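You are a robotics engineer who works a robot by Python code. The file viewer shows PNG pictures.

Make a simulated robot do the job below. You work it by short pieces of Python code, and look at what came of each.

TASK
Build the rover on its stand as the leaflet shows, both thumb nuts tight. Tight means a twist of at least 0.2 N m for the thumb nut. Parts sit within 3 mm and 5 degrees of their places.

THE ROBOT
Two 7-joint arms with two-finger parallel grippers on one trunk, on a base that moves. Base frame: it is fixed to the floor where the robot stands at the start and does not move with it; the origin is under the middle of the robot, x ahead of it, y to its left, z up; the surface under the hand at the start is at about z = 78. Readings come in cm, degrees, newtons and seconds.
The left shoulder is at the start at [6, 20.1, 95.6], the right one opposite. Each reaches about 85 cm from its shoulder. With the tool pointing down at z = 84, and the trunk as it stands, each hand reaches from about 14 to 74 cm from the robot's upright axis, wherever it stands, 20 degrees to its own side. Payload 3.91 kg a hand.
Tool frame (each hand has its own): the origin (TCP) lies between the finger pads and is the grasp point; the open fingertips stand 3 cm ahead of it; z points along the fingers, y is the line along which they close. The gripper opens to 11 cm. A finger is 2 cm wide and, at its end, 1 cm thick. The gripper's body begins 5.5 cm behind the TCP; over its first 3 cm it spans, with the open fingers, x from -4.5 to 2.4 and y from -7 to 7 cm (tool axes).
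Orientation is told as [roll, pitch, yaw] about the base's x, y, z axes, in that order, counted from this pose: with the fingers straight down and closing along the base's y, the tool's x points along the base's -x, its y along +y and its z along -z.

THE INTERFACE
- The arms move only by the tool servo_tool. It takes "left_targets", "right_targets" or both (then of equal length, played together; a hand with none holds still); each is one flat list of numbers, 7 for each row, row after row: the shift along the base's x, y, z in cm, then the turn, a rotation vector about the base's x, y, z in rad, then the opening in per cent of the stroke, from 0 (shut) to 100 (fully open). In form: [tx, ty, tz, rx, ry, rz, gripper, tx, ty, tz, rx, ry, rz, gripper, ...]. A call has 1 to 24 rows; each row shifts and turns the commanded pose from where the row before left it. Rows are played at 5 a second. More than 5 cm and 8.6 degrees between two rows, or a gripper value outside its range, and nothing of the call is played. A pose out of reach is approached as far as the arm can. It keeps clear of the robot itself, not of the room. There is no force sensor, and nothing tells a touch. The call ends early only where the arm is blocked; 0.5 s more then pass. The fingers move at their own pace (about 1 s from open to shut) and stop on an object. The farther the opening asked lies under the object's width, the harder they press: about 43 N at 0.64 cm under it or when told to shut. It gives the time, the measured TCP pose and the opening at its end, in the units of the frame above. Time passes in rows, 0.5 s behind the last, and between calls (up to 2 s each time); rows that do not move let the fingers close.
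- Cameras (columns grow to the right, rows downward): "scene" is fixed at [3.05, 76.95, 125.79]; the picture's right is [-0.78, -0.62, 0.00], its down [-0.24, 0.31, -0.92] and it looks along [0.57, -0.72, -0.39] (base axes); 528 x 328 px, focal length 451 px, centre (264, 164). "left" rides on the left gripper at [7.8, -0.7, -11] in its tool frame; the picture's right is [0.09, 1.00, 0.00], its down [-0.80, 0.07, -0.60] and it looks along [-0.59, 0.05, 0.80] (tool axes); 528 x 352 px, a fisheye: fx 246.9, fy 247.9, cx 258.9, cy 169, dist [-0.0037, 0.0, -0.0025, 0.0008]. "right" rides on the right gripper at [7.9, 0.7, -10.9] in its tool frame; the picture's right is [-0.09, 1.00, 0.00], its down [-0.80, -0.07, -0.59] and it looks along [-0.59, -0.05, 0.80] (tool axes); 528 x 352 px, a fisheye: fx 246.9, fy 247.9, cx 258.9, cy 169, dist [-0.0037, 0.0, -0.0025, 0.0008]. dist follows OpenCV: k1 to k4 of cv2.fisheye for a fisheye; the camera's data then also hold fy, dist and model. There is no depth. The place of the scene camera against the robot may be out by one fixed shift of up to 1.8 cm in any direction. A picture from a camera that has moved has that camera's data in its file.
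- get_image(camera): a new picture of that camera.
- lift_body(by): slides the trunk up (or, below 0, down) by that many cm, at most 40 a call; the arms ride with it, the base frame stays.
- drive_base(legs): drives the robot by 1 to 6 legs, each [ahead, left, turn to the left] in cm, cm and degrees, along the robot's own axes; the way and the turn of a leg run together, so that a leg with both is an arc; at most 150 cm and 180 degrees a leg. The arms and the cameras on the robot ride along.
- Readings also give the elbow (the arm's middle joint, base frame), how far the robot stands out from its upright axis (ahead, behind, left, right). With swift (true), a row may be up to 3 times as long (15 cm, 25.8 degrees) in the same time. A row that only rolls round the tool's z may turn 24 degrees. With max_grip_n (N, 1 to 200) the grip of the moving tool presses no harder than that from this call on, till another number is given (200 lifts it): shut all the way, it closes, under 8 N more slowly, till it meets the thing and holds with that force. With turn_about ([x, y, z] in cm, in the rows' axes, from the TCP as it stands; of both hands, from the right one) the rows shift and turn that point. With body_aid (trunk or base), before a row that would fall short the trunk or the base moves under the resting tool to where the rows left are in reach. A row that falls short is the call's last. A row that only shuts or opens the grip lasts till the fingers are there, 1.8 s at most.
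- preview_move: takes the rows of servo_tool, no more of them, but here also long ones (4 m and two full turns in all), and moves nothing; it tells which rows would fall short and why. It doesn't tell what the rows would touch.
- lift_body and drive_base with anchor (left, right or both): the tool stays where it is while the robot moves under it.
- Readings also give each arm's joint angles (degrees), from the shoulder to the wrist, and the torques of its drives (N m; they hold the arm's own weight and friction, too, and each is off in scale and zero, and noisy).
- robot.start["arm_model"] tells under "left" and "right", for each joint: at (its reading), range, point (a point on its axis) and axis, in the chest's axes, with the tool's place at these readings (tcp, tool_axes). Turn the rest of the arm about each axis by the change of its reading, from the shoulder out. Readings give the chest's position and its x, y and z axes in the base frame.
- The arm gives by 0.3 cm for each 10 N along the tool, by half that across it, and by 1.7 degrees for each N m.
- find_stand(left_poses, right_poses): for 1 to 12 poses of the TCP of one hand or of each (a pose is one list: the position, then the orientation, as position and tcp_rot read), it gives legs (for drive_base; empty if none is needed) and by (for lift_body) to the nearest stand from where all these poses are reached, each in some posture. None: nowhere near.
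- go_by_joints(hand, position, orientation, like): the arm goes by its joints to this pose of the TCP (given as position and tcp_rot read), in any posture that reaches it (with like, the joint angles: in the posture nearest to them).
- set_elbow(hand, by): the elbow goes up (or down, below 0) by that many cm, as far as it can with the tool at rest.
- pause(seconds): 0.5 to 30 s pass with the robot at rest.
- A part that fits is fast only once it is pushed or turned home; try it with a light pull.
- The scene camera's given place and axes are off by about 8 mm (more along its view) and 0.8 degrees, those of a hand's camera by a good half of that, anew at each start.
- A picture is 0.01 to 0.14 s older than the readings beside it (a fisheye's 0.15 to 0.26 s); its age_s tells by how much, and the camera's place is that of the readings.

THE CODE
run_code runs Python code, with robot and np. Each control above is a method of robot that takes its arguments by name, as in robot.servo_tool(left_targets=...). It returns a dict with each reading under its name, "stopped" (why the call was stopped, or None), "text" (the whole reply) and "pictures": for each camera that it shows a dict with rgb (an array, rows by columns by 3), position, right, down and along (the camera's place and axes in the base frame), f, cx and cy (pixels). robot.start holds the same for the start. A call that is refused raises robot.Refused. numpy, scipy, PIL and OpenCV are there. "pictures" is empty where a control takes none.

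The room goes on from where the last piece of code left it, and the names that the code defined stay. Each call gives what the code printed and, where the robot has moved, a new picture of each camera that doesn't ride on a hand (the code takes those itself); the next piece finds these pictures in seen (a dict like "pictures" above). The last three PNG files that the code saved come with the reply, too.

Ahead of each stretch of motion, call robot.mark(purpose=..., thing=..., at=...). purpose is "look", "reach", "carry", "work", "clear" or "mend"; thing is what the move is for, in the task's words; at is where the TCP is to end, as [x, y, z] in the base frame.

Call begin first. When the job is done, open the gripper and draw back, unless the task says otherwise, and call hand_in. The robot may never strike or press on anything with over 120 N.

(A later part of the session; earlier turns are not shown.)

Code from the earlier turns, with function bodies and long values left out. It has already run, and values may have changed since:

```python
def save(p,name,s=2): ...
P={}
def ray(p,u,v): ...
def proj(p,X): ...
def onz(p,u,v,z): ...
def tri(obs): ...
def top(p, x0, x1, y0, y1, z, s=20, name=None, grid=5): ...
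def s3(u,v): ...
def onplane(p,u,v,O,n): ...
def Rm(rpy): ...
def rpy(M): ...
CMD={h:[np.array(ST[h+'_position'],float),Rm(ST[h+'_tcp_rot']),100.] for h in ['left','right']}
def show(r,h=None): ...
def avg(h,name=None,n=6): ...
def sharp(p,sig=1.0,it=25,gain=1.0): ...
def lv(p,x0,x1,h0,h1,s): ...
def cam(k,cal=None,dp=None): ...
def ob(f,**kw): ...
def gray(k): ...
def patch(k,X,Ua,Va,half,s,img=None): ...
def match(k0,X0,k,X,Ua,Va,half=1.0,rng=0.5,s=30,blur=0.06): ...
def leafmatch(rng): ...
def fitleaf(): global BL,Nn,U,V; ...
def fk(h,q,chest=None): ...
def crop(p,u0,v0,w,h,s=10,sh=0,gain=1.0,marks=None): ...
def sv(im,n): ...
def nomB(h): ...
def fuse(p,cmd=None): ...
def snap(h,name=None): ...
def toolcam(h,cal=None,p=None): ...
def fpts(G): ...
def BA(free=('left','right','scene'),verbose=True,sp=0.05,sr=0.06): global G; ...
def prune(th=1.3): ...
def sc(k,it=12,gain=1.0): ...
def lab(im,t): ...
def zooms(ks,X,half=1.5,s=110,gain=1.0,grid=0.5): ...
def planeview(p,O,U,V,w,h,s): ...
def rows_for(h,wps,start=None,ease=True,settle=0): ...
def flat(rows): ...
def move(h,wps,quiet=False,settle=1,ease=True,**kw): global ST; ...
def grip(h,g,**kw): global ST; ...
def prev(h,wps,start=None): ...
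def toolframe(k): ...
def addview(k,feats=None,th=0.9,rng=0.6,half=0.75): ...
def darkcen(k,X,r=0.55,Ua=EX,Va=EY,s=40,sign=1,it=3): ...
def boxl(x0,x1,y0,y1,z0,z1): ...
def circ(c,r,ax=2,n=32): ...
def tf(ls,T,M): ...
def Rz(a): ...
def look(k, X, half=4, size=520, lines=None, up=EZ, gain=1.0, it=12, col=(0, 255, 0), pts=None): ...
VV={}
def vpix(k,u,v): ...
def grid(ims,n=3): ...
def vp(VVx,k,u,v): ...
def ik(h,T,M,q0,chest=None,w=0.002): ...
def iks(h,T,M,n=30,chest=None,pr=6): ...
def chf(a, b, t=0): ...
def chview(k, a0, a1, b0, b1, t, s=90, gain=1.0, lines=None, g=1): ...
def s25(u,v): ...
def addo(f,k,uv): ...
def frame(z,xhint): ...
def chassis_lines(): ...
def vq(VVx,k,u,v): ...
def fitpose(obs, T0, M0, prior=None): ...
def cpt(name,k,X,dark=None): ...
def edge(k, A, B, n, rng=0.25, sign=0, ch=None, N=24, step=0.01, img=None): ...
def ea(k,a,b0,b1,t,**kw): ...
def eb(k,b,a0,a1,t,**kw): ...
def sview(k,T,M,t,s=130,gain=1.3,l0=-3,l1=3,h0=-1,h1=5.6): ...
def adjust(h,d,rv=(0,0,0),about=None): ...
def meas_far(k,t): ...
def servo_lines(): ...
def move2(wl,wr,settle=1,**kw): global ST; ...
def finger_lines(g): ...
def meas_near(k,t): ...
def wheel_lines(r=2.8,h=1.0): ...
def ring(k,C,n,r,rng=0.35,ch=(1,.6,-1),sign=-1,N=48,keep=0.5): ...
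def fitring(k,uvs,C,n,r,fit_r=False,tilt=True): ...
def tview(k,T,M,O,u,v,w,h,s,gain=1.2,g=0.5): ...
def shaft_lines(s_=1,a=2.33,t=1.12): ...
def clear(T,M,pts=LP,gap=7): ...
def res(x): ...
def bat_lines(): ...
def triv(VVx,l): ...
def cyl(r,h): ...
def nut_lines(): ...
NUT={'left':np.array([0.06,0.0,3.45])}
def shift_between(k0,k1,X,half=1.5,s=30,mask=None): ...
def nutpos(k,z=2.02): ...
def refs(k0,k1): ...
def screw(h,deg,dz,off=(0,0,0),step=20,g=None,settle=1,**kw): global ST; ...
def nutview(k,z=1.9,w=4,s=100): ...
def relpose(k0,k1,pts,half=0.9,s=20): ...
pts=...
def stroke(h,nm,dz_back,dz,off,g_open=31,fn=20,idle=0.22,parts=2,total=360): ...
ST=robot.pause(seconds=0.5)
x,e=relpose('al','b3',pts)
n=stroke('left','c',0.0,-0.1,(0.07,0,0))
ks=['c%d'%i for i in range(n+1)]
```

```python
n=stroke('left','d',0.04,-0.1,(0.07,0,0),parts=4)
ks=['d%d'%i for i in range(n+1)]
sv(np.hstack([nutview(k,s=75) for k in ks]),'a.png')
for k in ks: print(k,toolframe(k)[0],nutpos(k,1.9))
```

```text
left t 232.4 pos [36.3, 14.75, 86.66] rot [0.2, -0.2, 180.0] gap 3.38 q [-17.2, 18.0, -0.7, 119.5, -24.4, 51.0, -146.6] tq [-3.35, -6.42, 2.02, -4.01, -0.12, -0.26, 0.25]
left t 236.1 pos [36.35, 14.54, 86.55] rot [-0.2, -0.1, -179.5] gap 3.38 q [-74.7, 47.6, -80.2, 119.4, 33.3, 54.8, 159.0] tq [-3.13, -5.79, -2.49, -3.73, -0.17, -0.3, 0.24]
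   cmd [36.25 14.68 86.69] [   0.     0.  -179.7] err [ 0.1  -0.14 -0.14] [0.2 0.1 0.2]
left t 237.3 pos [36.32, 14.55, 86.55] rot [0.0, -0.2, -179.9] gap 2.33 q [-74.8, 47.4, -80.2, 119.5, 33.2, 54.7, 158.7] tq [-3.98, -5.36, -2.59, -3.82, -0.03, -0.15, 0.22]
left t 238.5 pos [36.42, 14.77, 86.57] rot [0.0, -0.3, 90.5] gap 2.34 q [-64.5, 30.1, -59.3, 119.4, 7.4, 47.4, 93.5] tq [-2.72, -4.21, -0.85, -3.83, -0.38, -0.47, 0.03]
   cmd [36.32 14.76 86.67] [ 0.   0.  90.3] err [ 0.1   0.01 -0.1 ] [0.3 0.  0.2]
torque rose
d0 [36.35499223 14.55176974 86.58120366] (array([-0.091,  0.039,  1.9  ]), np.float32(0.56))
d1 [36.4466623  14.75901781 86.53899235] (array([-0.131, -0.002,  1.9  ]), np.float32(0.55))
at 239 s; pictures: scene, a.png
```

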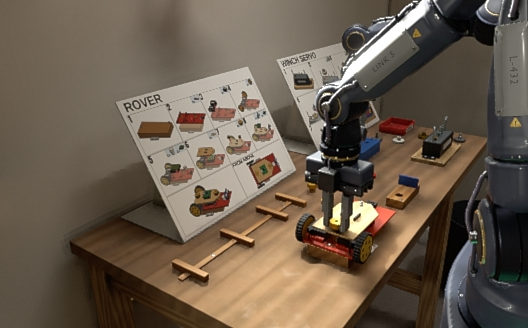

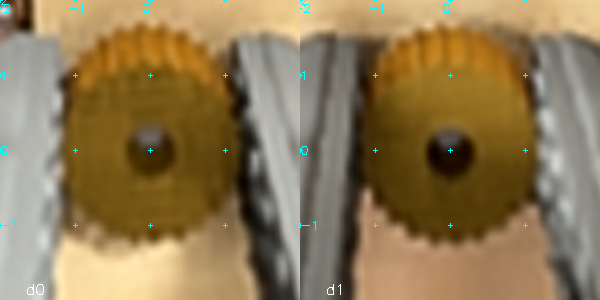

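```python
def tq7(h,n=1):
    return ST[h+'_joint torques'][6]
for i in range(2):
    r=screw('left',-15,-0.003,off=(0.02,0,0),step=7.5,settle=1)
    avg('left','e%d'%i,4)
    if r['left_joint torques'][6]<-0.13: break
sv(np.hstack([nutview(k,s=110) for k in ['d1']+['e%d'%j for j in range(i+1)]]),'a.png')
```

```text
left t 239.3 pos [36.43, 14.79, 86.57] rot [0.1, -0.3, 75.5] gap 2.34 q [-61.8, 28.1, -55.3, 119.4, 3.7, 47.2, 82.1] tq [-2.5, -4.08, -0.19, -4.43, -0.54, -0.51, -0.02]
   cmd [36.33 14.75 86.66] [ 0.   0.  75.3] err [ 0.1   0.04 -0.09] [0.3 0.  0.2]
left t 240.0 pos [36.41, 14.7, 86.81] rot [0.2, -0.2, 60.5] gap 2.41 q [-58.8, 26.3, -51.2, 119.3, 0.2, 47.0, 70.5] tq [-2.44, -4.23, 0.26, -4.35, -0.47, -0.35, 0.05]
   cmd [36.33 14.75 86.66] [ 0.   0.  60.3] err [ 0.08 -0.05  0.15] [0.3 0.1 0.2]
at 240 s; pictures: scene, a.png
```

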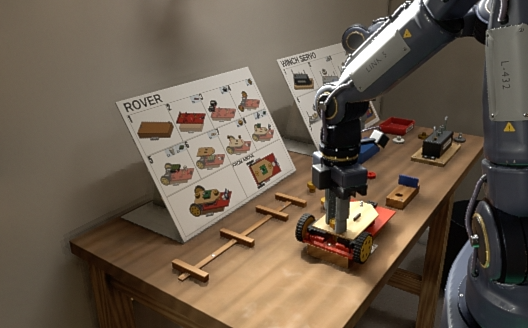

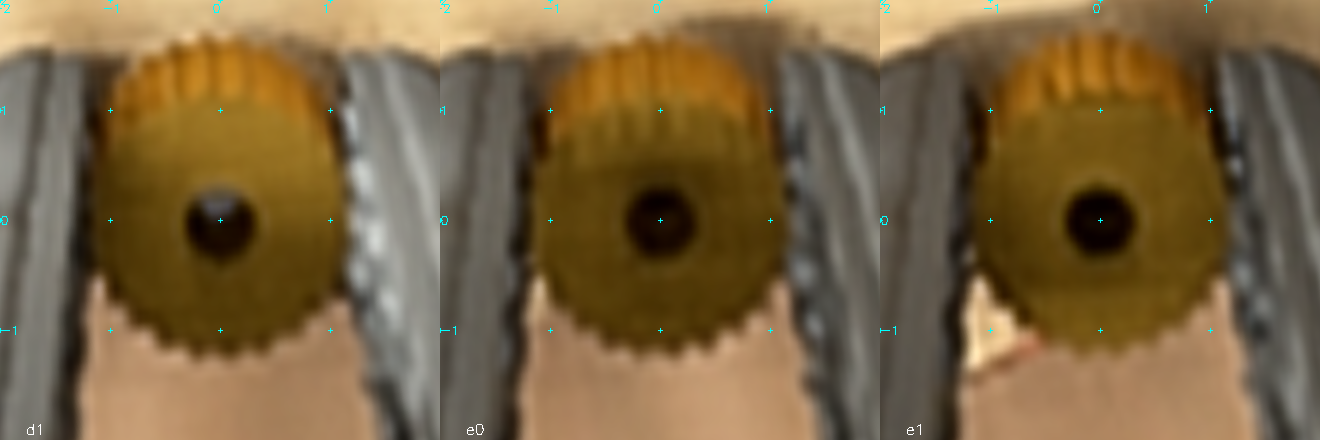

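```python
r=robot.servo_tool(left_targets=[0,0,0,0,0,0,0]*2,max_grip_n=36);ST=r;show(r,'left')
TQ=[]
for i in range(3):
    r=screw('left',-10,-0.002,off=(0.0,0,0),step=5,settle=1)
    avg('left','f%d'%i,4);TQ.append(r['left_joint torques'][6])
    if TQ[-1]<-0.13: break
sv(np.hstack([nutview(k,s=90) for k in ['e1']+['f%d'%j for j in range(i+1)]]),'a.png')
```

```text
left t 240.6 pos [36.41, 14.7, 86.81] rot [0.2, -0.3, 60.2] gap 2.33 q [-58.8, 26.3, -51.1, 119.4, 0.1, 47.0, 70.2] tq [-3.19, -4.1, 0.54, -3.05, -0.09, -0.04, 0.03]
left t 241.5 pos [36.43, 14.69, 86.8] rot [0.2, -0.2, 50.6] gap 2.33 q [-56.8, 25.3, -48.4, 119.3, -1.9, 47.1, 62.5] tq [-3.6, -3.99, 0.72, -2.6, -0.11, 0.08, -0.05]
   cmd [36.33 14.75 86.66] [ 0.   0.  50.3] err [ 0.1  -0.06  0.14] [0.3 0.  0.3]
left t 242.4 pos [36.45, 14.68, 86.8] rot [0.2, 0.0, 40.7] gap 2.35 q [-54.5, 24.4, -45.6, 119.2, -3.6, 47.3, 54.2] tq [-3.43, -3.69, 1.17, -2.92, -0.05, 0.2, -0.06]
   cmd [36.33 14.75 86.66] [ 0.   0.  40.3] err [ 0.12 -0.07  0.14] [0.2 0.1 0.4]
left t 243.1 pos [36.41, 14.68, 86.8] rot [0.2, 0.1, 30.6] gap 2.35 q [-52.6, 23.5, -43.0, 119.3, -5.5, 47.3, 46.1] tq [-2.72, -4.76, 0.42, -3.14, -0.59, 0.17, -0.05]
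   cmd [36.33 14.75 86.65] [ 0.   0.  30.3] err [ 0.08 -0.07  0.15] [0.1 0.2 0.3]
at 243 s; pictures: scene, a.png
```

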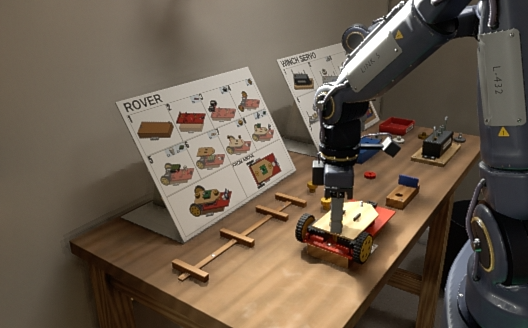

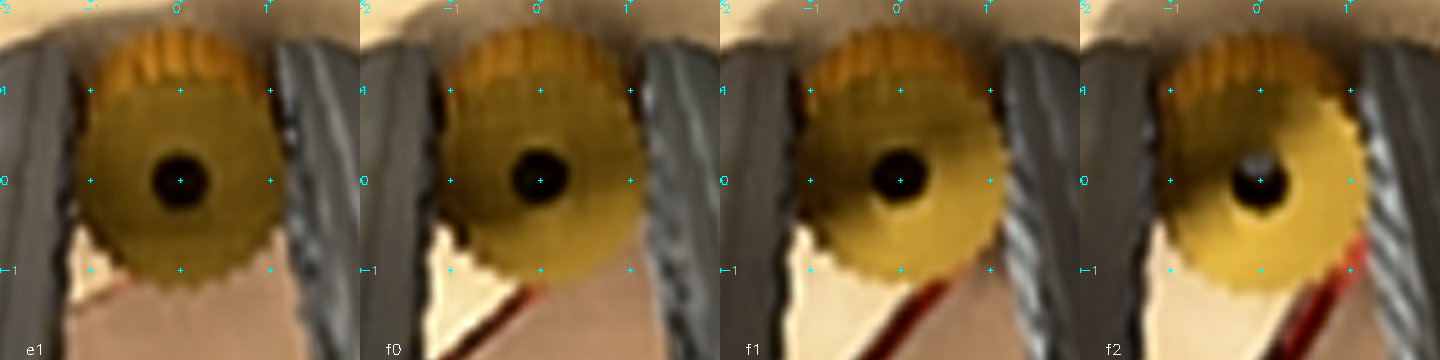

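```python
from scipy.ndimage import map_coordinates as mc
def knurl(k,z=1.9,N=None,plot=False,c0=(0,0)):
    T,M=toolframe(k);c=cam(k);im=P[k]['f32']
    th=np.radians(np.arange(130,230,0.5));rs=np.arange(0.9,1.6,0.01)
    W=T+(np.stack([c0[0]+rs[None]*np.cos(th)[:,None],c0[1]+rs[None]*np.sin(th)[:,None],np.zeros((len(th),len(rs)))+z],-1))@M.T
    uv=proj(c,W.reshape(-1,3)).reshape(W.shape[:2]+(2,))
    g=np.stack([mc(im[...,j],[uv[...,1],uv[...,0]],order=3) for j in range(3)],-1)
    return th,rs,g
ims=[]
for k in ['ae','d0','d1','e0','e1','f0','f1','f2']:
    T,M=toolframe(k)
    ims.append(tview(k,T,M,[2.1,-1.5,1.9],[0,1,0],[-1,0,0],3,3.7,115,1.2,1))
sv(np.vstack([np.hstack(ims[:4]),np.hstack(ims[4:])]),'a.png')
```

```text
at 243 s; pictures: a.png
```

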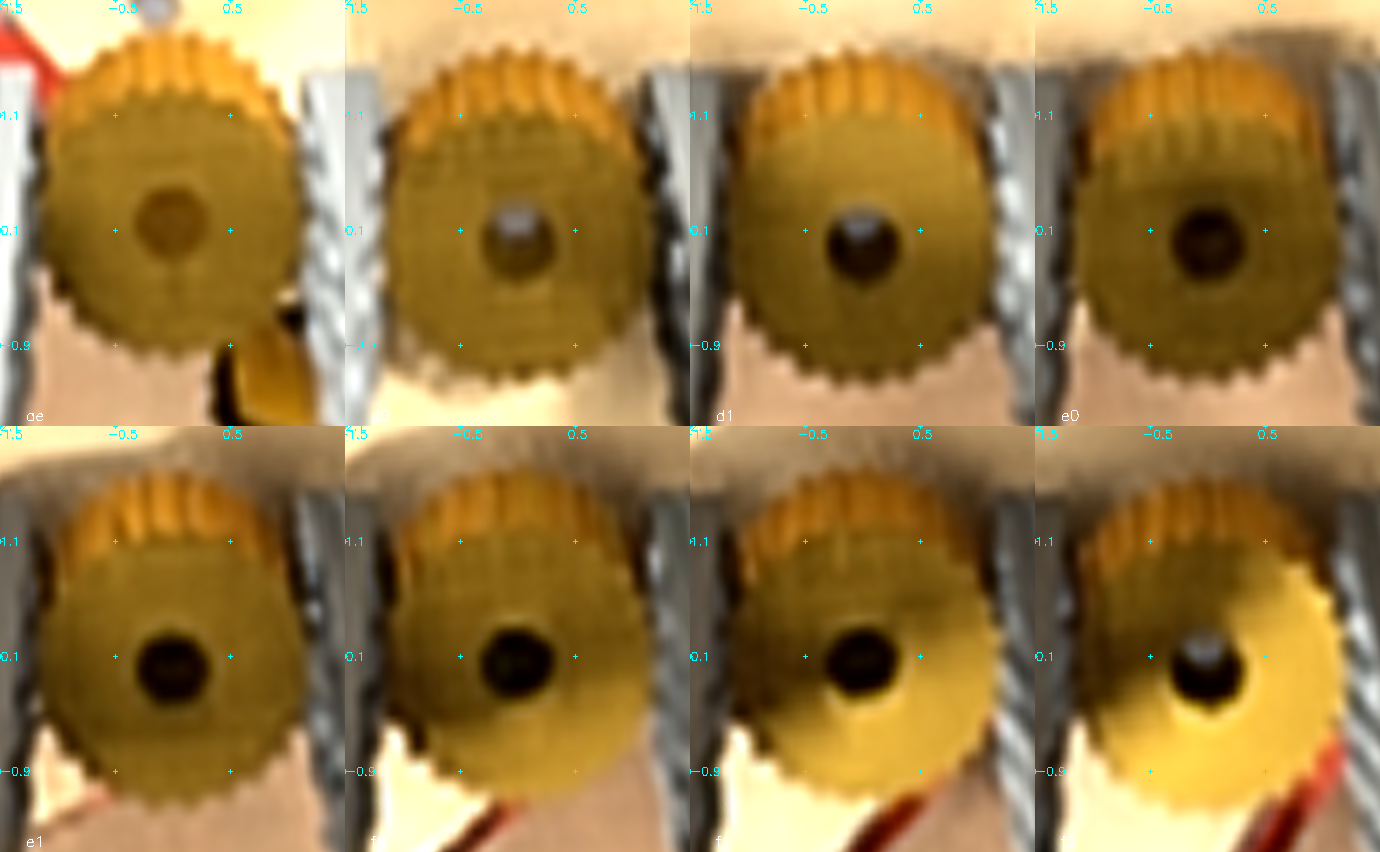

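```python
def kphase(k,N,z,c0,rng=(135,225),r0=1.12,r1=1.3):
    T,M=toolframe(k);c=cam(k);im=np.log(P[k]['f32']+8)
    th=np.radians(np.arange(rng[0],rng[1],0.5));rs=np.arange(r0,r1,0.02)
    W=T+(np.stack([c0[0]+rs[None]*np.cos(th)[:,None],c0[1]+rs[None]*np.sin(th)[:,None],np.zeros((len(th),len(rs)))+z],-1))@M.T
    uv=proj(c,W.reshape(-1,3)).reshape(W.shape[:2]+(2,))
    g=mc(im.mean(2),[uv[...,1],uv[...,0]],order=3).mean(1)
    from scipy.ndimage import gaussian_filter1d as gf
    g=g-gf(g,14);w=np.hanning(len(g))
    return (g*w*np.exp(-1j*N*th)).sum()/w.sum()
C0={'ae':(0.15,-0.01),'d0':(0.0,0.02),'d1':(-0.03,0),'e0':(-0.02,0.01),'e1':(-0.02,0),'f0':(0.04,0),'f1':(0.04,0),'f2':(0,0)}
for N in range(22,38,2):
    print(N,[round(abs(kphase(k,N,1.9,C0[k]))*100,1) for k in C0])
for N in [28,30]:
  for k in C0:
    a=kphase(k,N,1.9,C0[k]);b=kphase(k,N,2.45,(C0[k][0]+0.0,C0[k][1]),(-45,45),1.15,1.25)
    print(N,k,'far',round(abs(a)*100,1),round(np.degrees(np.angle(a))/N,1),'near',round(abs(b)*100,1),round(np.degrees(np.angle(b))/N,1),'yaw',round(rpy(toolframe(k)[1])[2],1))
```

```text
22 [np.float64(4.7), np.float64(3.1), np.float64(3.5), np.float64(3.5), np.float64(2.1), np.float64(1.6), np.float64(0.9), np.float64(0.9)]
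24 [np.float64(2.9), np.float64(3.4), np.float64(4.4), np.float64(4.1), np.float64(2.0), np.float64(1.4), np.float64(0.4), np.float64(0.7)]
26 [np.float64(1.3), np.float64(3.0), np.float64(3.9), np.float64(3.5), np.float64(1.3), np.float64(1.3), np.float64(0.6), np.float64(0.4)]
28 [np.float64(1.6), np.float64(2.0), np.float64(2.4), np.float64(1.9), np.float64(0.5), np.float64(1.2), np.float64(0.9), np.float64(0.4)]
30 [np.float64(1.9), np.float64(1.0), np.float64(1.0), np.float64(0.5), np.float64(0.1), np.float64(1.1), np.float64(0.9), np.float64(0.3)]
32 [np.float64(1.7), np.float64(0.6), np.float64(0.2), np.float64(0.3), np.float64(0.1), np.float64(1.0), np.float64(0.6), np.float64(0.1)]
34 [np.float64(1.4), np.float64(0.7), np.float64(0.2), np.float64(0.4), np.float64(0.0), np.float64(0.8), np.float64(0.5), np.float64(0.2)]
36 [np.float64(1.2), np.float64(0.9), np.float64(0.3), np.float64(0.3), np.float64(0.1), np.float64(0.6), np.float64(0.5), np.float64(0.2)]
28 ae far 1.6 3.0 near 1.6 -4.4 yaw 139.6
28 d0 far 2.0 -4.1 near 2.1 0.4 yaw -179.9
28 d1 far 2.4 -2.8 near 1.8 -3.7 yaw 90.4
28 e0 far 1.9 -1.2 near 0.7 -1.9 yaw 75.4
28 e1 far 0.5 -0.2 near 3.4 2.8 yaw 60.5
28 f0 far 1.2 -1.6 near 1.3 0.8 yaw 50.6
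28 f1 far 0.9 0.1 near 1.0 0.1 yaw 40.6
28 f2 far 0.4 -5.3 near 2.7 -5.4 yaw 30.6
30 ae far 1.9 4.0 near 1.7 -4.0 yaw 139.6
30 d0 far 1.0 -4.0 near 1.4 0.2 yaw -179.9
30 d1 far 1.0 -2.9 near 1.2 -2.7 yaw 90.4
30 e0 far 0.5 -0.8 near 0.6 -1.1 yaw 75.4
30 e1 far 0.1 3.1 near 2.1 2.6 yaw 60.5
30 f0 far 1.1 -2.6 near 1.3 0.9 yaw 50.6
30 f1 far 0.9 0.3 near 0.7 0.8 yaw 40.6
30 f2 far 0.3 -5.2 near 1.9 -4.9 yaw 30.6
at 243 s; pictures: none, as the robot has not moved
```

```python
N=24
for k in C0:
    a=kphase(k,N,1.9,C0[k]);b=kphase(k,N,2.45,(C0[k][0]+0.0,C0[k][1]),(-45,45),1.15,1.25);c_=kphase(k,N,2.85,C0[k],(-45,45),1.12,1.3)
    print(k,'far',round(abs(a)*100,1),round(np.degrees(np.angle(a))/N,1),'near',round(abs(b)*100,1),round(np.degrees(np.angle(b))/N,1),'lower',round(abs(c_)*100,1),round(np.degrees(np.angle(c_))/N,1),'yaw',round(rpy(toolframe(k)[1])[2],1))
```

```text
ae far 2.9 -2.4 near 0.4 -5.0 lower 1.9 -5.0 yaw 139.6
d0 far 3.4 -4.9 near 2.4 1.9 lower 3.1 -1.9 yaw -179.9
d1 far 4.4 -3.0 near 2.8 -6.1 lower 2.8 -3.4 yaw 90.4
e0 far 4.1 -1.8 near 1.6 -5.0 lower 1.9 -1.0 yaw 75.4
e1 far 2.0 -0.5 near 4.6 3.1 lower 2.8 1.7 yaw 60.5
f0 far 1.4 0.7 near 1.9 -2.9 lower 1.1 1.9 yaw 50.6
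f1 far 0.4 3.5 near 2.8 -1.4 lower 1.9 2.7 yaw 40.6
f2 far 0.7 -3.1 near 2.5 7.3 lower 1.8 -6.3 yaw 30.6
at 243 s; pictures: none, as the robot has not moved
```

```python
r=robot.servo_tool(left_targets=[0,0,0,0,0,0,0],max_grip_n=200);ST=r;show(r,'left')
for i in range(2):
    r=screw('left',-8,-0.002,off=(0.0,0,0),step=4,settle=1)
    avg('left','g%d'%i,6)
    k='g%d'%i;c0=(0,0)
    a=kphase(k,N,1.9,c0);b=kphase(k,N,2.45,c0,(-45,45),1.15,1.25);c_=kphase(k,N,2.85,c0,(-45,45),1.12,1.3)
    print(k,'far',round(abs(a)*100,1),round(np.degrees(np.angle(a))/N,1),'near',round(abs(b)*100,1),round(np.degrees(np.angle(b))/N,1),'lower',round(abs(c_)*100,1),round(np.degrees(np.angle(c_))/N,1))
ims=[]
for k in ['f2','g0','g1']:
    T,M=toolframe(k)
    ims.append(tview(k,T,M,[2.1,-1.5,1.9],[0,1,0],[-1,0,0],3,3.7,130,1.2,1))
sv(np.hstack(ims),'a.png')
```

```text
left t 243.6 pos [36.4, 14.68, 86.8] rot [0.2, 0.1, 30.4] gap 2.39 q [-52.5, 23.5, -42.9, 119.3, -5.5, 47.3, 45.8] tq [-3.31, -4.62, 0.88, -3.2, -0.15, 0.28, 0.05]
left t 244.3 pos [36.39, 14.72, 86.62] rot [0.2, 0.1, 22.6] gap 2.38 q [-50.8, 22.9, -40.8, 119.4, -6.7, 47.4, 39.2] tq [-2.34, -4.41, 0.35, -4.37, -0.51, -0.22, 0.02]
   cmd [36.33 14.75 86.65] [ 0.   0.  22.3] err [ 0.06 -0.03 -0.03] [0.1 0.2 0.3]
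g0 far 0.2 0.5 near 1.1 -0.4 lower 0.5 -6.0
left t 245.3 pos [36.44, 14.73, 86.61] rot [0.1, 0.1, 14.3] gap 2.34 q [-49.1, 22.4, -38.6, 119.3, -8.0, 47.5, 32.2] tq [-2.88, -4.43, 1.18, -2.99, -0.24, 0.04, -0.09]
   cmd [36.33 14.75 86.65] [ 0.   0.  14.3] err [ 0.11 -0.02 -0.04] [ 0.1  0.1 -0. ]
g1 far 0.1 4.7 near 1.5 3.7 lower 1.5 3.3
at 245 s; pictures: scene, a.png
```

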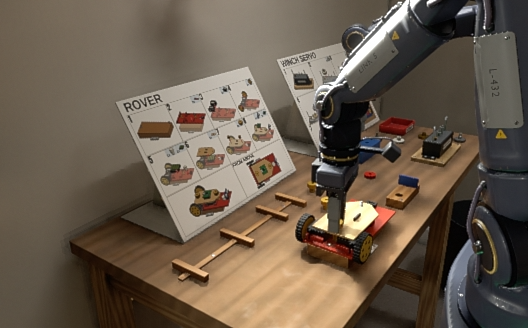

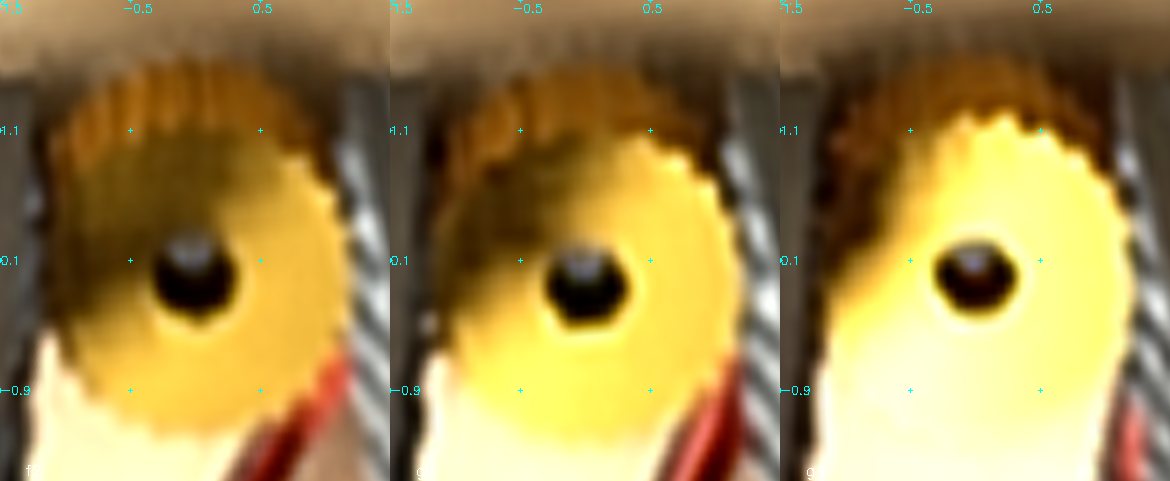

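```python
avg('right','R40',6)
save(P['R40'],'b.png',2)
sv(top(sc('R40'),50,68,-38,-16,79.4,40,None,2),'a.png')
X,d=darkcen('R40',[60.28,-26.76,79.45],0.6);print(X,d)
```

```text
[ 60.28583066 -26.87781625  79.45      ] 0.61897457
at 245 s; pictures: b.png, a.png
```

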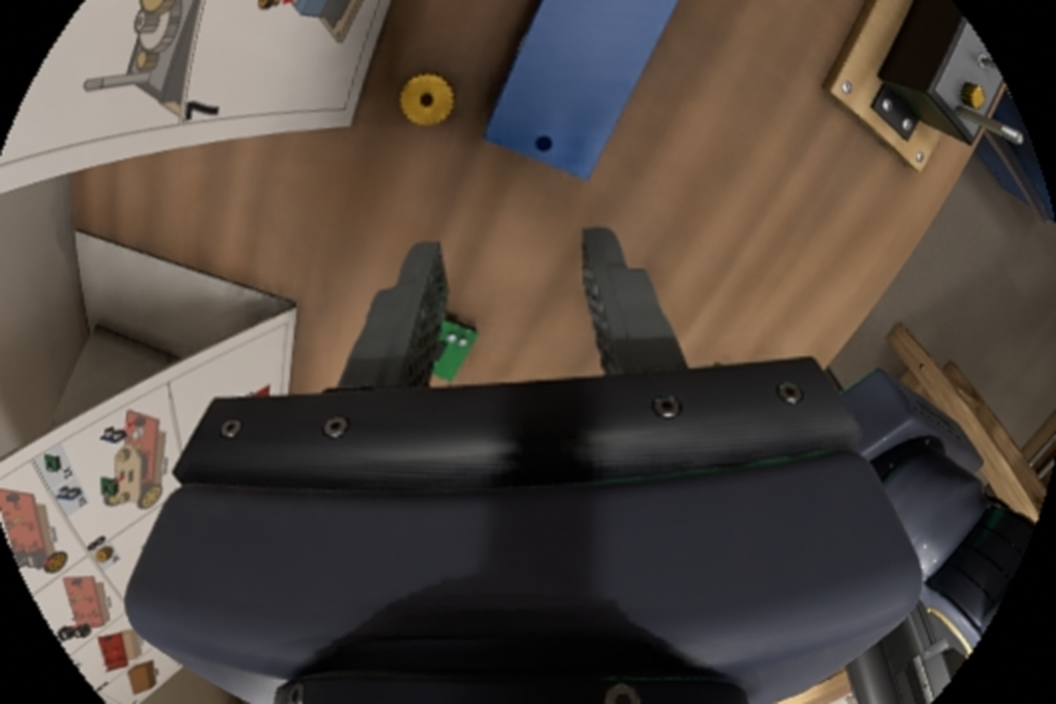

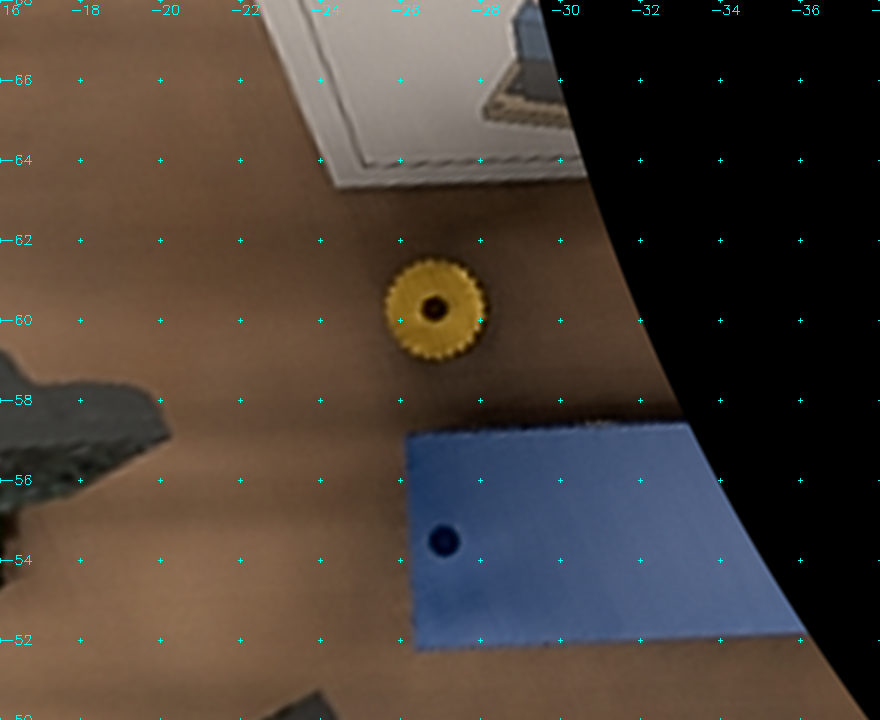

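```python
robot.mark(purpose='clear',thing='thumb nut',at=[37,25,91.5])
grip('left',36,max_grip_n=200)
r=move('left',[([36.33,14.9,89.6],None,None,2),([36.6,19,91.3],None,None,3),([37,25,91.5],[0,0,0],None,3)],settle=0)
N4=np.array([60.28,-26.85,78.0])
robot.mark(purpose='reach',thing='thumb nut',at=[60.28,-26.85,81.45])
r=move('right',[([58.5,-26.2,88],[0,0,55],38,3),([60.33,-26.85,84.0],[0,0,15],38,3)],settle=3)
avg('right','R41',6);avg('left','h0',6)
T,M=toolframe('R41');X,d=darkcen('R41',[60.28,-26.85,79.45],0.6);print(X,d,'in tool',M.T@(X-T))
save(P['R41'],'b.png',2);save(P['h0'],'a.png',2)
```

```text
left t 246.1 pos [36.37, 14.74, 86.6] rot [0.3, 0.2, 13.9] gap 3.94 q [-49.1, 22.3, -38.5, 119.4, -8.1, 47.6, 31.8] tq [-2.88, -4.86, 0.35, -4.29, -0.17, -0.16, 0.16]
left t 248.7 pos [37.11, 25.12, 91.5] rot [-0.1, -0.1, 0.1] gap 3.94 q [-40.4, 9.6, -42.4, 114.3, -15.9, 58.8, 6.8] tq [-3.05, -1.97, 1.55, -4.96, -0.12, -0.14, 0.28]
   cmd [37.  25.  91.5] [0. 0. 0.] err [0.11 0.12 0.  ] [-0.1 -0.1  0.1] 8 rows
right t 252.6 pos [60.21, -26.82, 84.03] rot [0.2, 0.3, 15.2] gap 4.13 q [14.6, 50.2, 22.3, 63.3, -38.8, 73.3, -2.0] tq [-7.99, -22.25, 5.48, -3.12, -0.14, 0.06, -0.1]
   cmd [ 60.33 -26.85  84.  ] [ 0.  0. 15.] err [-0.12  0.03  0.03] [0.1 0.3 0.2] 19 rows
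[ 60.35062302 -26.97586753  79.45      ] 0.62663865 in tool [-2.71388452e-03 -1.71747003e-01  4.58556486e+00]
at 253 s; pictures: scene, b.png, a.png
```

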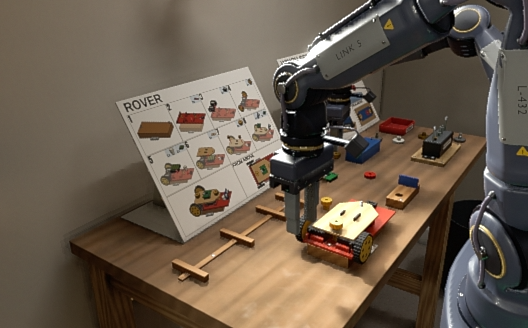

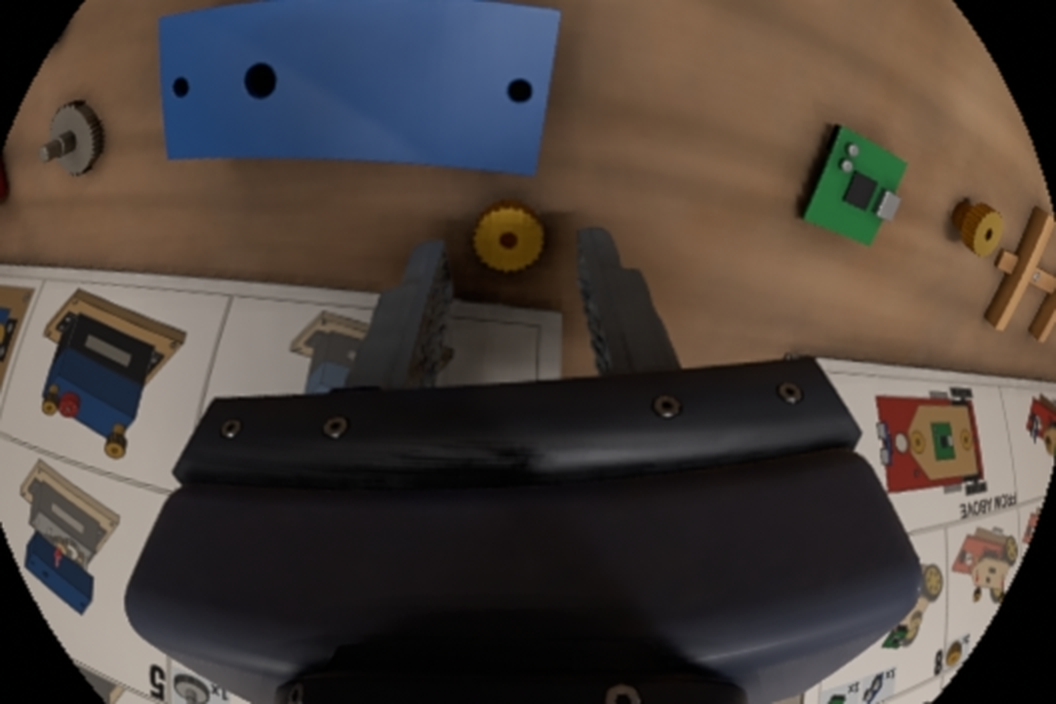

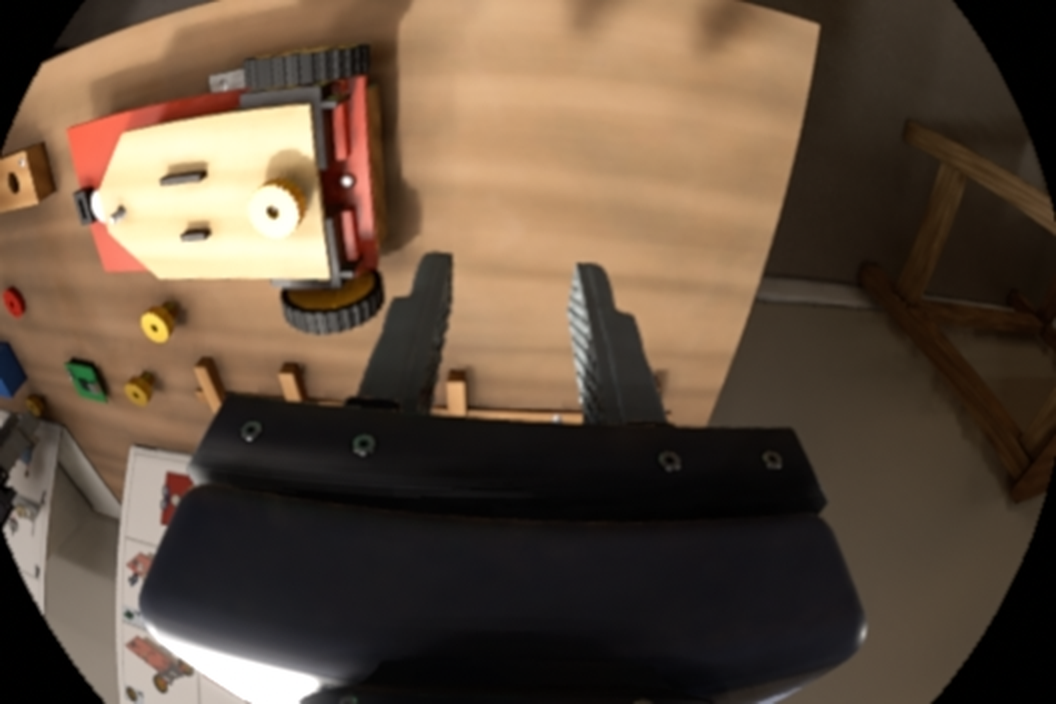

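```python
r=move('right',[([60.37,-27.0,81.42],None,33,1.4)],settle=2)
avg('right','R42',6)
T,M=toolframe('R42');X,d=darkcen('R42',[60.3,-26.95,79.45],0.6);print(X,d,'in tool',M.T@(X-T))
im1=look('R42',X,3.2,520,lines=tf(nut_lines(),X-[0,0,1.42],np.eye(3))+tf(finger_lines(ST['right_finger_gap']),T,M),gain=1.6)
im2=look('h0',[36.4,14.59,84.2],3,520,lines=tf(nut_lines(),np.array([36.4,14.59,83.3]),np.eye(3)),gain=0.9)
sv(np.hstack([im1,im2]),'a.png')
```

```text
right t 253.9 pos [60.27, -26.99, 81.38] rot [0.1, -0.2, 15.3] gap 3.63 q [16.2, 52.0, 23.0, 65.0, -40.9, 69.9, -0.8] tq [-8.19, -22.37, 5.58, -3.17, -0.09, 0.07, -0.03]
   cmd [ 60.37 -27.    81.42] [ 0.  0. 15.] err [-0.1   0.01 -0.04] [ 0.1 -0.2  0.3] 6 rows
[ 60.30627846 -26.9538483   79.45      ] 0.6238373 in tool [ 0.01877181 -0.03881046  1.94511843]
at 254 s; pictures: scene, a.png
```

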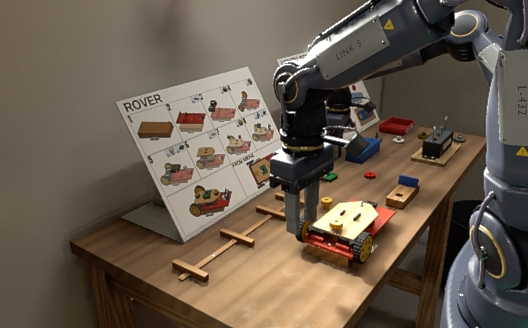

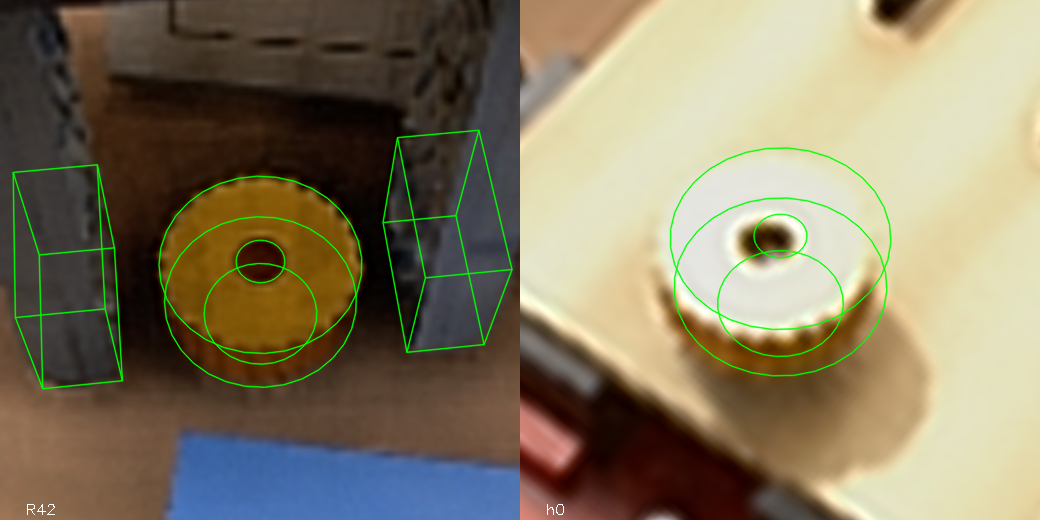

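```python
r=grip('right',0,max_grip_n=200)
avg('right','R43',6);print(nutpos('R43',1.95),toolframe('R43')[0])
NUT['right']=np.array([nutpos('R43',1.95)[0][0],0,toolframe('R43')[0][2]-78.0]);print(NUT)
S2=chf(13.85,0.05,3.55);print(S2)
Ms=Rm([0,0,180]);Tt=S2-Ms@NUT['right'];print(Tt)
prev('right',[([59.5,-26,86.5],[0,0,25]),([48,-11,91],[0,0,100]),(Tt+[0.1,0,2.9],[0,0,179])])
```

```text
right t 254.7 pos [60.35, -26.94, 81.44] rot [0.1, -0.1, 15.3] gap 2.39 q [16.1, 52.1, 23.0, 64.9, -40.9, 70.1, -0.7] tq [-7.87, -21.99, 5.61, -3.18, -0.1, 0.06, -0.06]
(array([ 0.071, -0.007,  1.95 ]), np.float32(0.64)) [ 60.37332228 -26.80472217  81.34500024]
{'left': array([0.06, 0.  , 3.45]), 'right': array([0.071     , 0.        , 3.34500024])}
[36.82091183  4.10210343 84.25      ]
[36.74991183  4.10210343 87.59500024]
every row is in reach
at 255 s; pictures: scene
```

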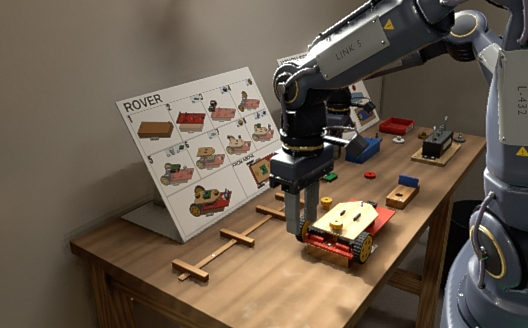

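```python
NUT['right']=np.array([0.05,0,3.40]);Tt=S2-Ms@NUT['right']
robot.mark(purpose='carry',thing='thumb nut',at=list(np.round(Tt,2)))
r=move('right',[([60.1,-26.8,85.0],[0,0,18],None,2.5),([57.5,-23.5,88.5],[0,0,42],None,3),([48,-11,91],[0,0,108],None,3),(Tt+[0.1,0,2.9],[0,0,179.7],None,3)],settle=3)
avg('right','R44',8)
T,M=toolframe('R44');print(T,rpy(M));print('nut',nutpos('R44',1.95))
im1=look('R44',S2,2.2,700,lines=circ(S2,0.25)+circ(S2-[0,0,.97],0.3),gain=0.9)
im2=look('R44',S2,2.2,700,gain=0.9)
sv(np.hstack([im1,im2]),'a.png');save(P['R44'],'b.png',2)
print('nut axis',T+M@NUT['right'])
```

```text
right t 261.1 pos [36.86, 4.3, 90.58] rot [0.1, 0.0, 179.7] gap 2.39 q [-3.7, 49.3, 58.1, 99.4, -52.0, 79.7, -99.0] tq [-5.83, -15.39, 7.55, -2.93, -0.12, 0.06, -0.05]
   cmd [36.87  4.1  90.55] [  0.    0.  179.7] err [-0.01  0.2   0.03] [-0.1  0.   0. ] 28 rows
[36.89420309  4.30542048 90.54935269] [3.97397797e-02 7.84877297e-02 1.79720901e+02]
nut (array([ 0.074, -0.006,  1.95 ]), np.float32(0.63))
nut axis [36.94884846  4.30279606 87.14942519]
at 261 s; pictures: scene, a.png, b.png
```

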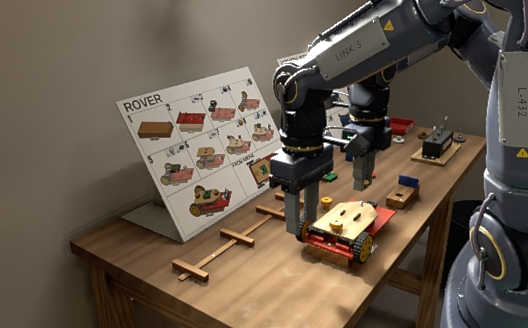

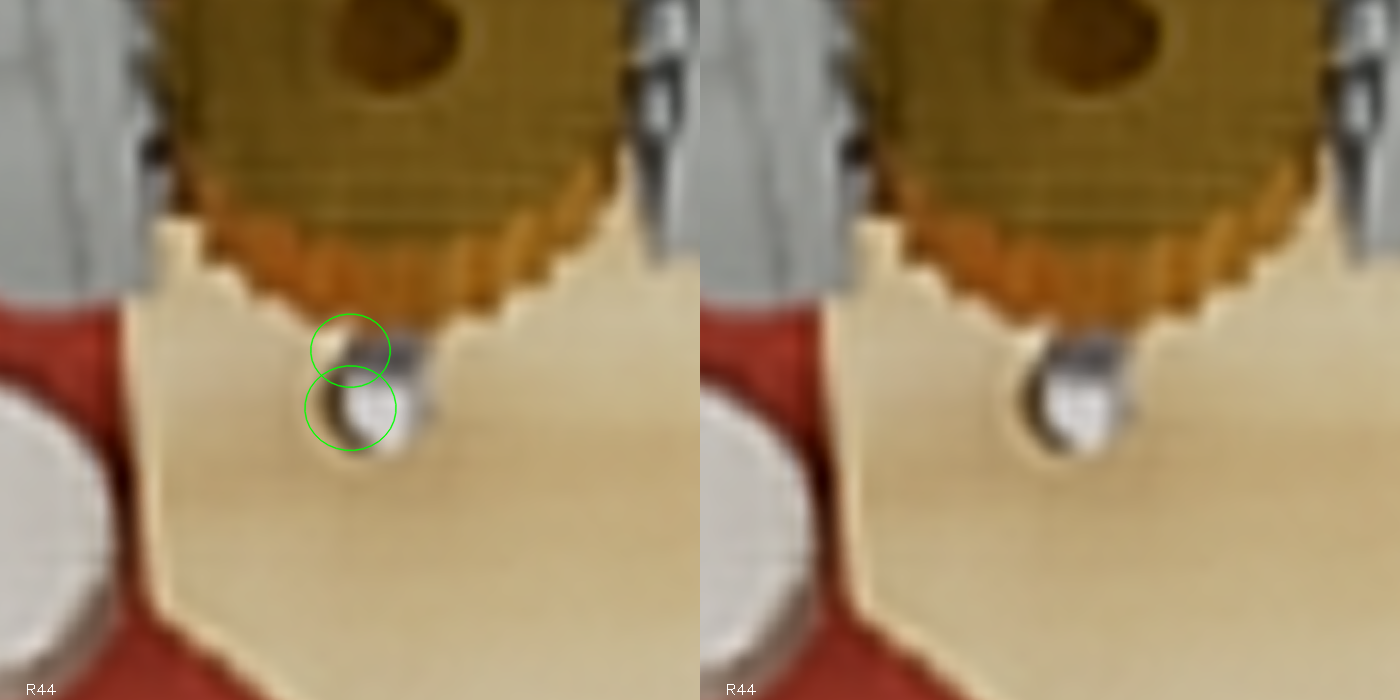

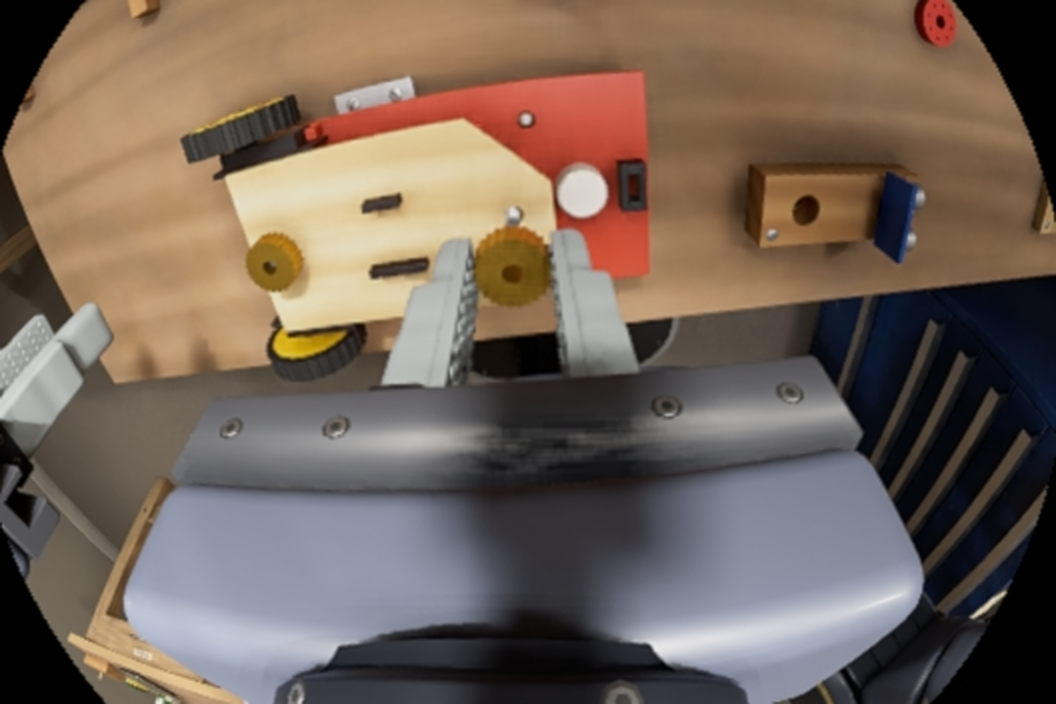

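```python
v,c=VV['R44']
Xt=onz(v,385,345,84.25);Xb=onz(v,383,405,83.28);print(Xt,Xb)
S2r=np.array([(Xt[0]+Xb[0])/2,(Xt[1]+Xb[1])/2,84.25])
d=S2r-(T+M@np.array([0.07,0,3.4]));print(d)
p=CMD['right'][0]+[d[0],d[1],0];p[2]=84.25+0.3+3.4
r=move('right',[(p,None,None,1.2)],settle=3)
avg('right','R45',8);avg('left','h1',8)
ptsR=[chf(7.9,1.45,3),chf(9.3,1.45,3),chf(7.4,-1.65,3),chf(19.2,0,0.9),chf(3.4,0,4),chf(12.2,4.4,2.55),chf(14.5,4.0,0.3),chf(20,5.4,0)]
x,e=relpose('R44','R45',ptsR);T,M=toolframe('R45');print(np.round(x,3),e,'nut',nutpos('R45',1.95))
print('nut bottom in R44 frame',T+x[:3]+M@np.array([0.07,0,3.4]),'stud',S2r)
sv(look('h1',S2+[0,0,.3],3,700,gain=0.9),'a.png')
```

```text
[36.80492671  4.32431398 84.25      ] [36.8216249   4.31993998 83.28      ]
[-0.1555724   0.01942834 -2.89945258]
right t 262.6 pos [36.6, 4.12, 88.01] rot [0.1, 0.0, 179.7] gap 2.39 q [-3.6, 51.2, 56.0, 101.7, -54.3, 76.3, -97.5] tq [-5.78, -15.95, 7.79, -2.78, -0.1, 0.07, -0.07]
   cmd [36.72  4.12 87.95] [  0.    0.  179.7] err [-0.12 -0.    0.06] [-0.1  0.   0. ] 7 rows
[ 0.095  0.146 -0.005  0.023 -0.026 -0.021] 0.13565088914204487 nut (array([0.078, 0.   , 1.95 ]), np.float32(0.64))
nut bottom in R44 frame [36.80164567  4.31553263 84.55748684] stud [36.81327581  4.32212698 84.25      ]
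at 263 s; pictures: scene, a.png
```

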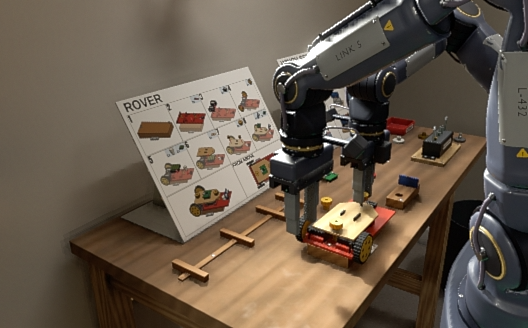

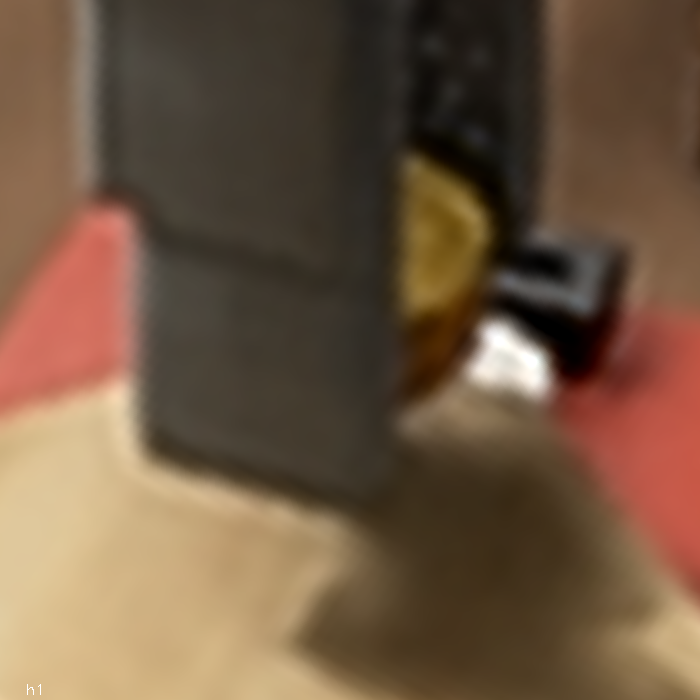

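```python
robot.mark(purpose='work',thing='thumb nut',at=[36.7,4.12,87.2])
p=CMD['right'][0].copy();p[2]=86.98
r=move('right',[(p,None,None,0.35)],settle=2)
avg('right','R46',6)
x,e=relpose('R44','R46',ptsR);T,M=toolframe('R46');print(np.round(x,3),e,'nut',nutpos('R46',1.95))
nb=T+x[:3]+M@np.array([0.07,0,3.4]);print('nut bottom in R44 frame',nb)
if nb[2]<83.98 and abs(nutpos('R46',1.95)[0][0]-0.075)<0.06:
    r=screw('right',-280,-0.08,off=(0.07,0,0),step=22,settle=1)
    avg('right','R47',4);print(nutpos('R47',1.95),toolframe('R47')[0])
    print([l for l in ST['text'].split('\n') if 'allow' in l])
```

```text
right t 263.7 pos [36.73, 4.2, 87.22] rot [0.1, 0.1, 179.6] gap 2.39 q [-3.6, 51.8, 55.3, 102.2, -55.1, 75.3, -97.1] tq [-5.84, -14.02, 6.32, -1.71, 0.01, -0.1, -0.05]
   cmd [36.72  4.12 86.98] [  0.    0.  179.7] err [0.01 0.08 0.24] [-0.1 -0.1 -0.1] 5 rows
[ 0.058  0.111  0.001  0.013 -0.004 -0.027] 0.16546976170676234 nut (array([0.078, 0.021, 1.95 ]), np.float32(0.63))
nut bottom in R44 frame [36.85164539  4.31889079 83.78416806]
right t 266.7 pos [36.9, 4.15, 87.13] rot [0.1, 0.1, -100.2] gap 2.39 q [-44.2, 37.5, -4.0, 102.2, -15.6, 54.6, 151.5] tq [-4.8, -9.88, 2.52, -3.13, 0.07, -0.26, -0.02]
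   cmd [36.77  4.05 86.9 ] [   0.     0.  -100.3] err [0.13 0.1  0.23] [ 0.1 -0.1  0.1]
(array([0.252, 0.158, 1.95 ]), np.float32(0.77)) [36.8810238   4.16881828 87.11462182]
["right joints allow a turn about the tool's z of: [80.0, -360.0]"]
at 267 s; pictures: scene
```

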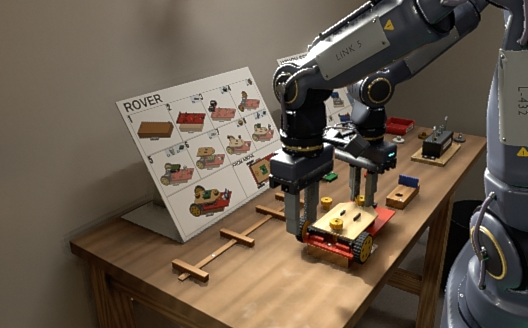

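```python
sv(np.hstack([nutview(k,1.95,4,130) for k in ['R46','R47']]),'a.png');save(P['R47'],'b.png',2)
```

```text
at 267 s; pictures: a.png, b.png
```

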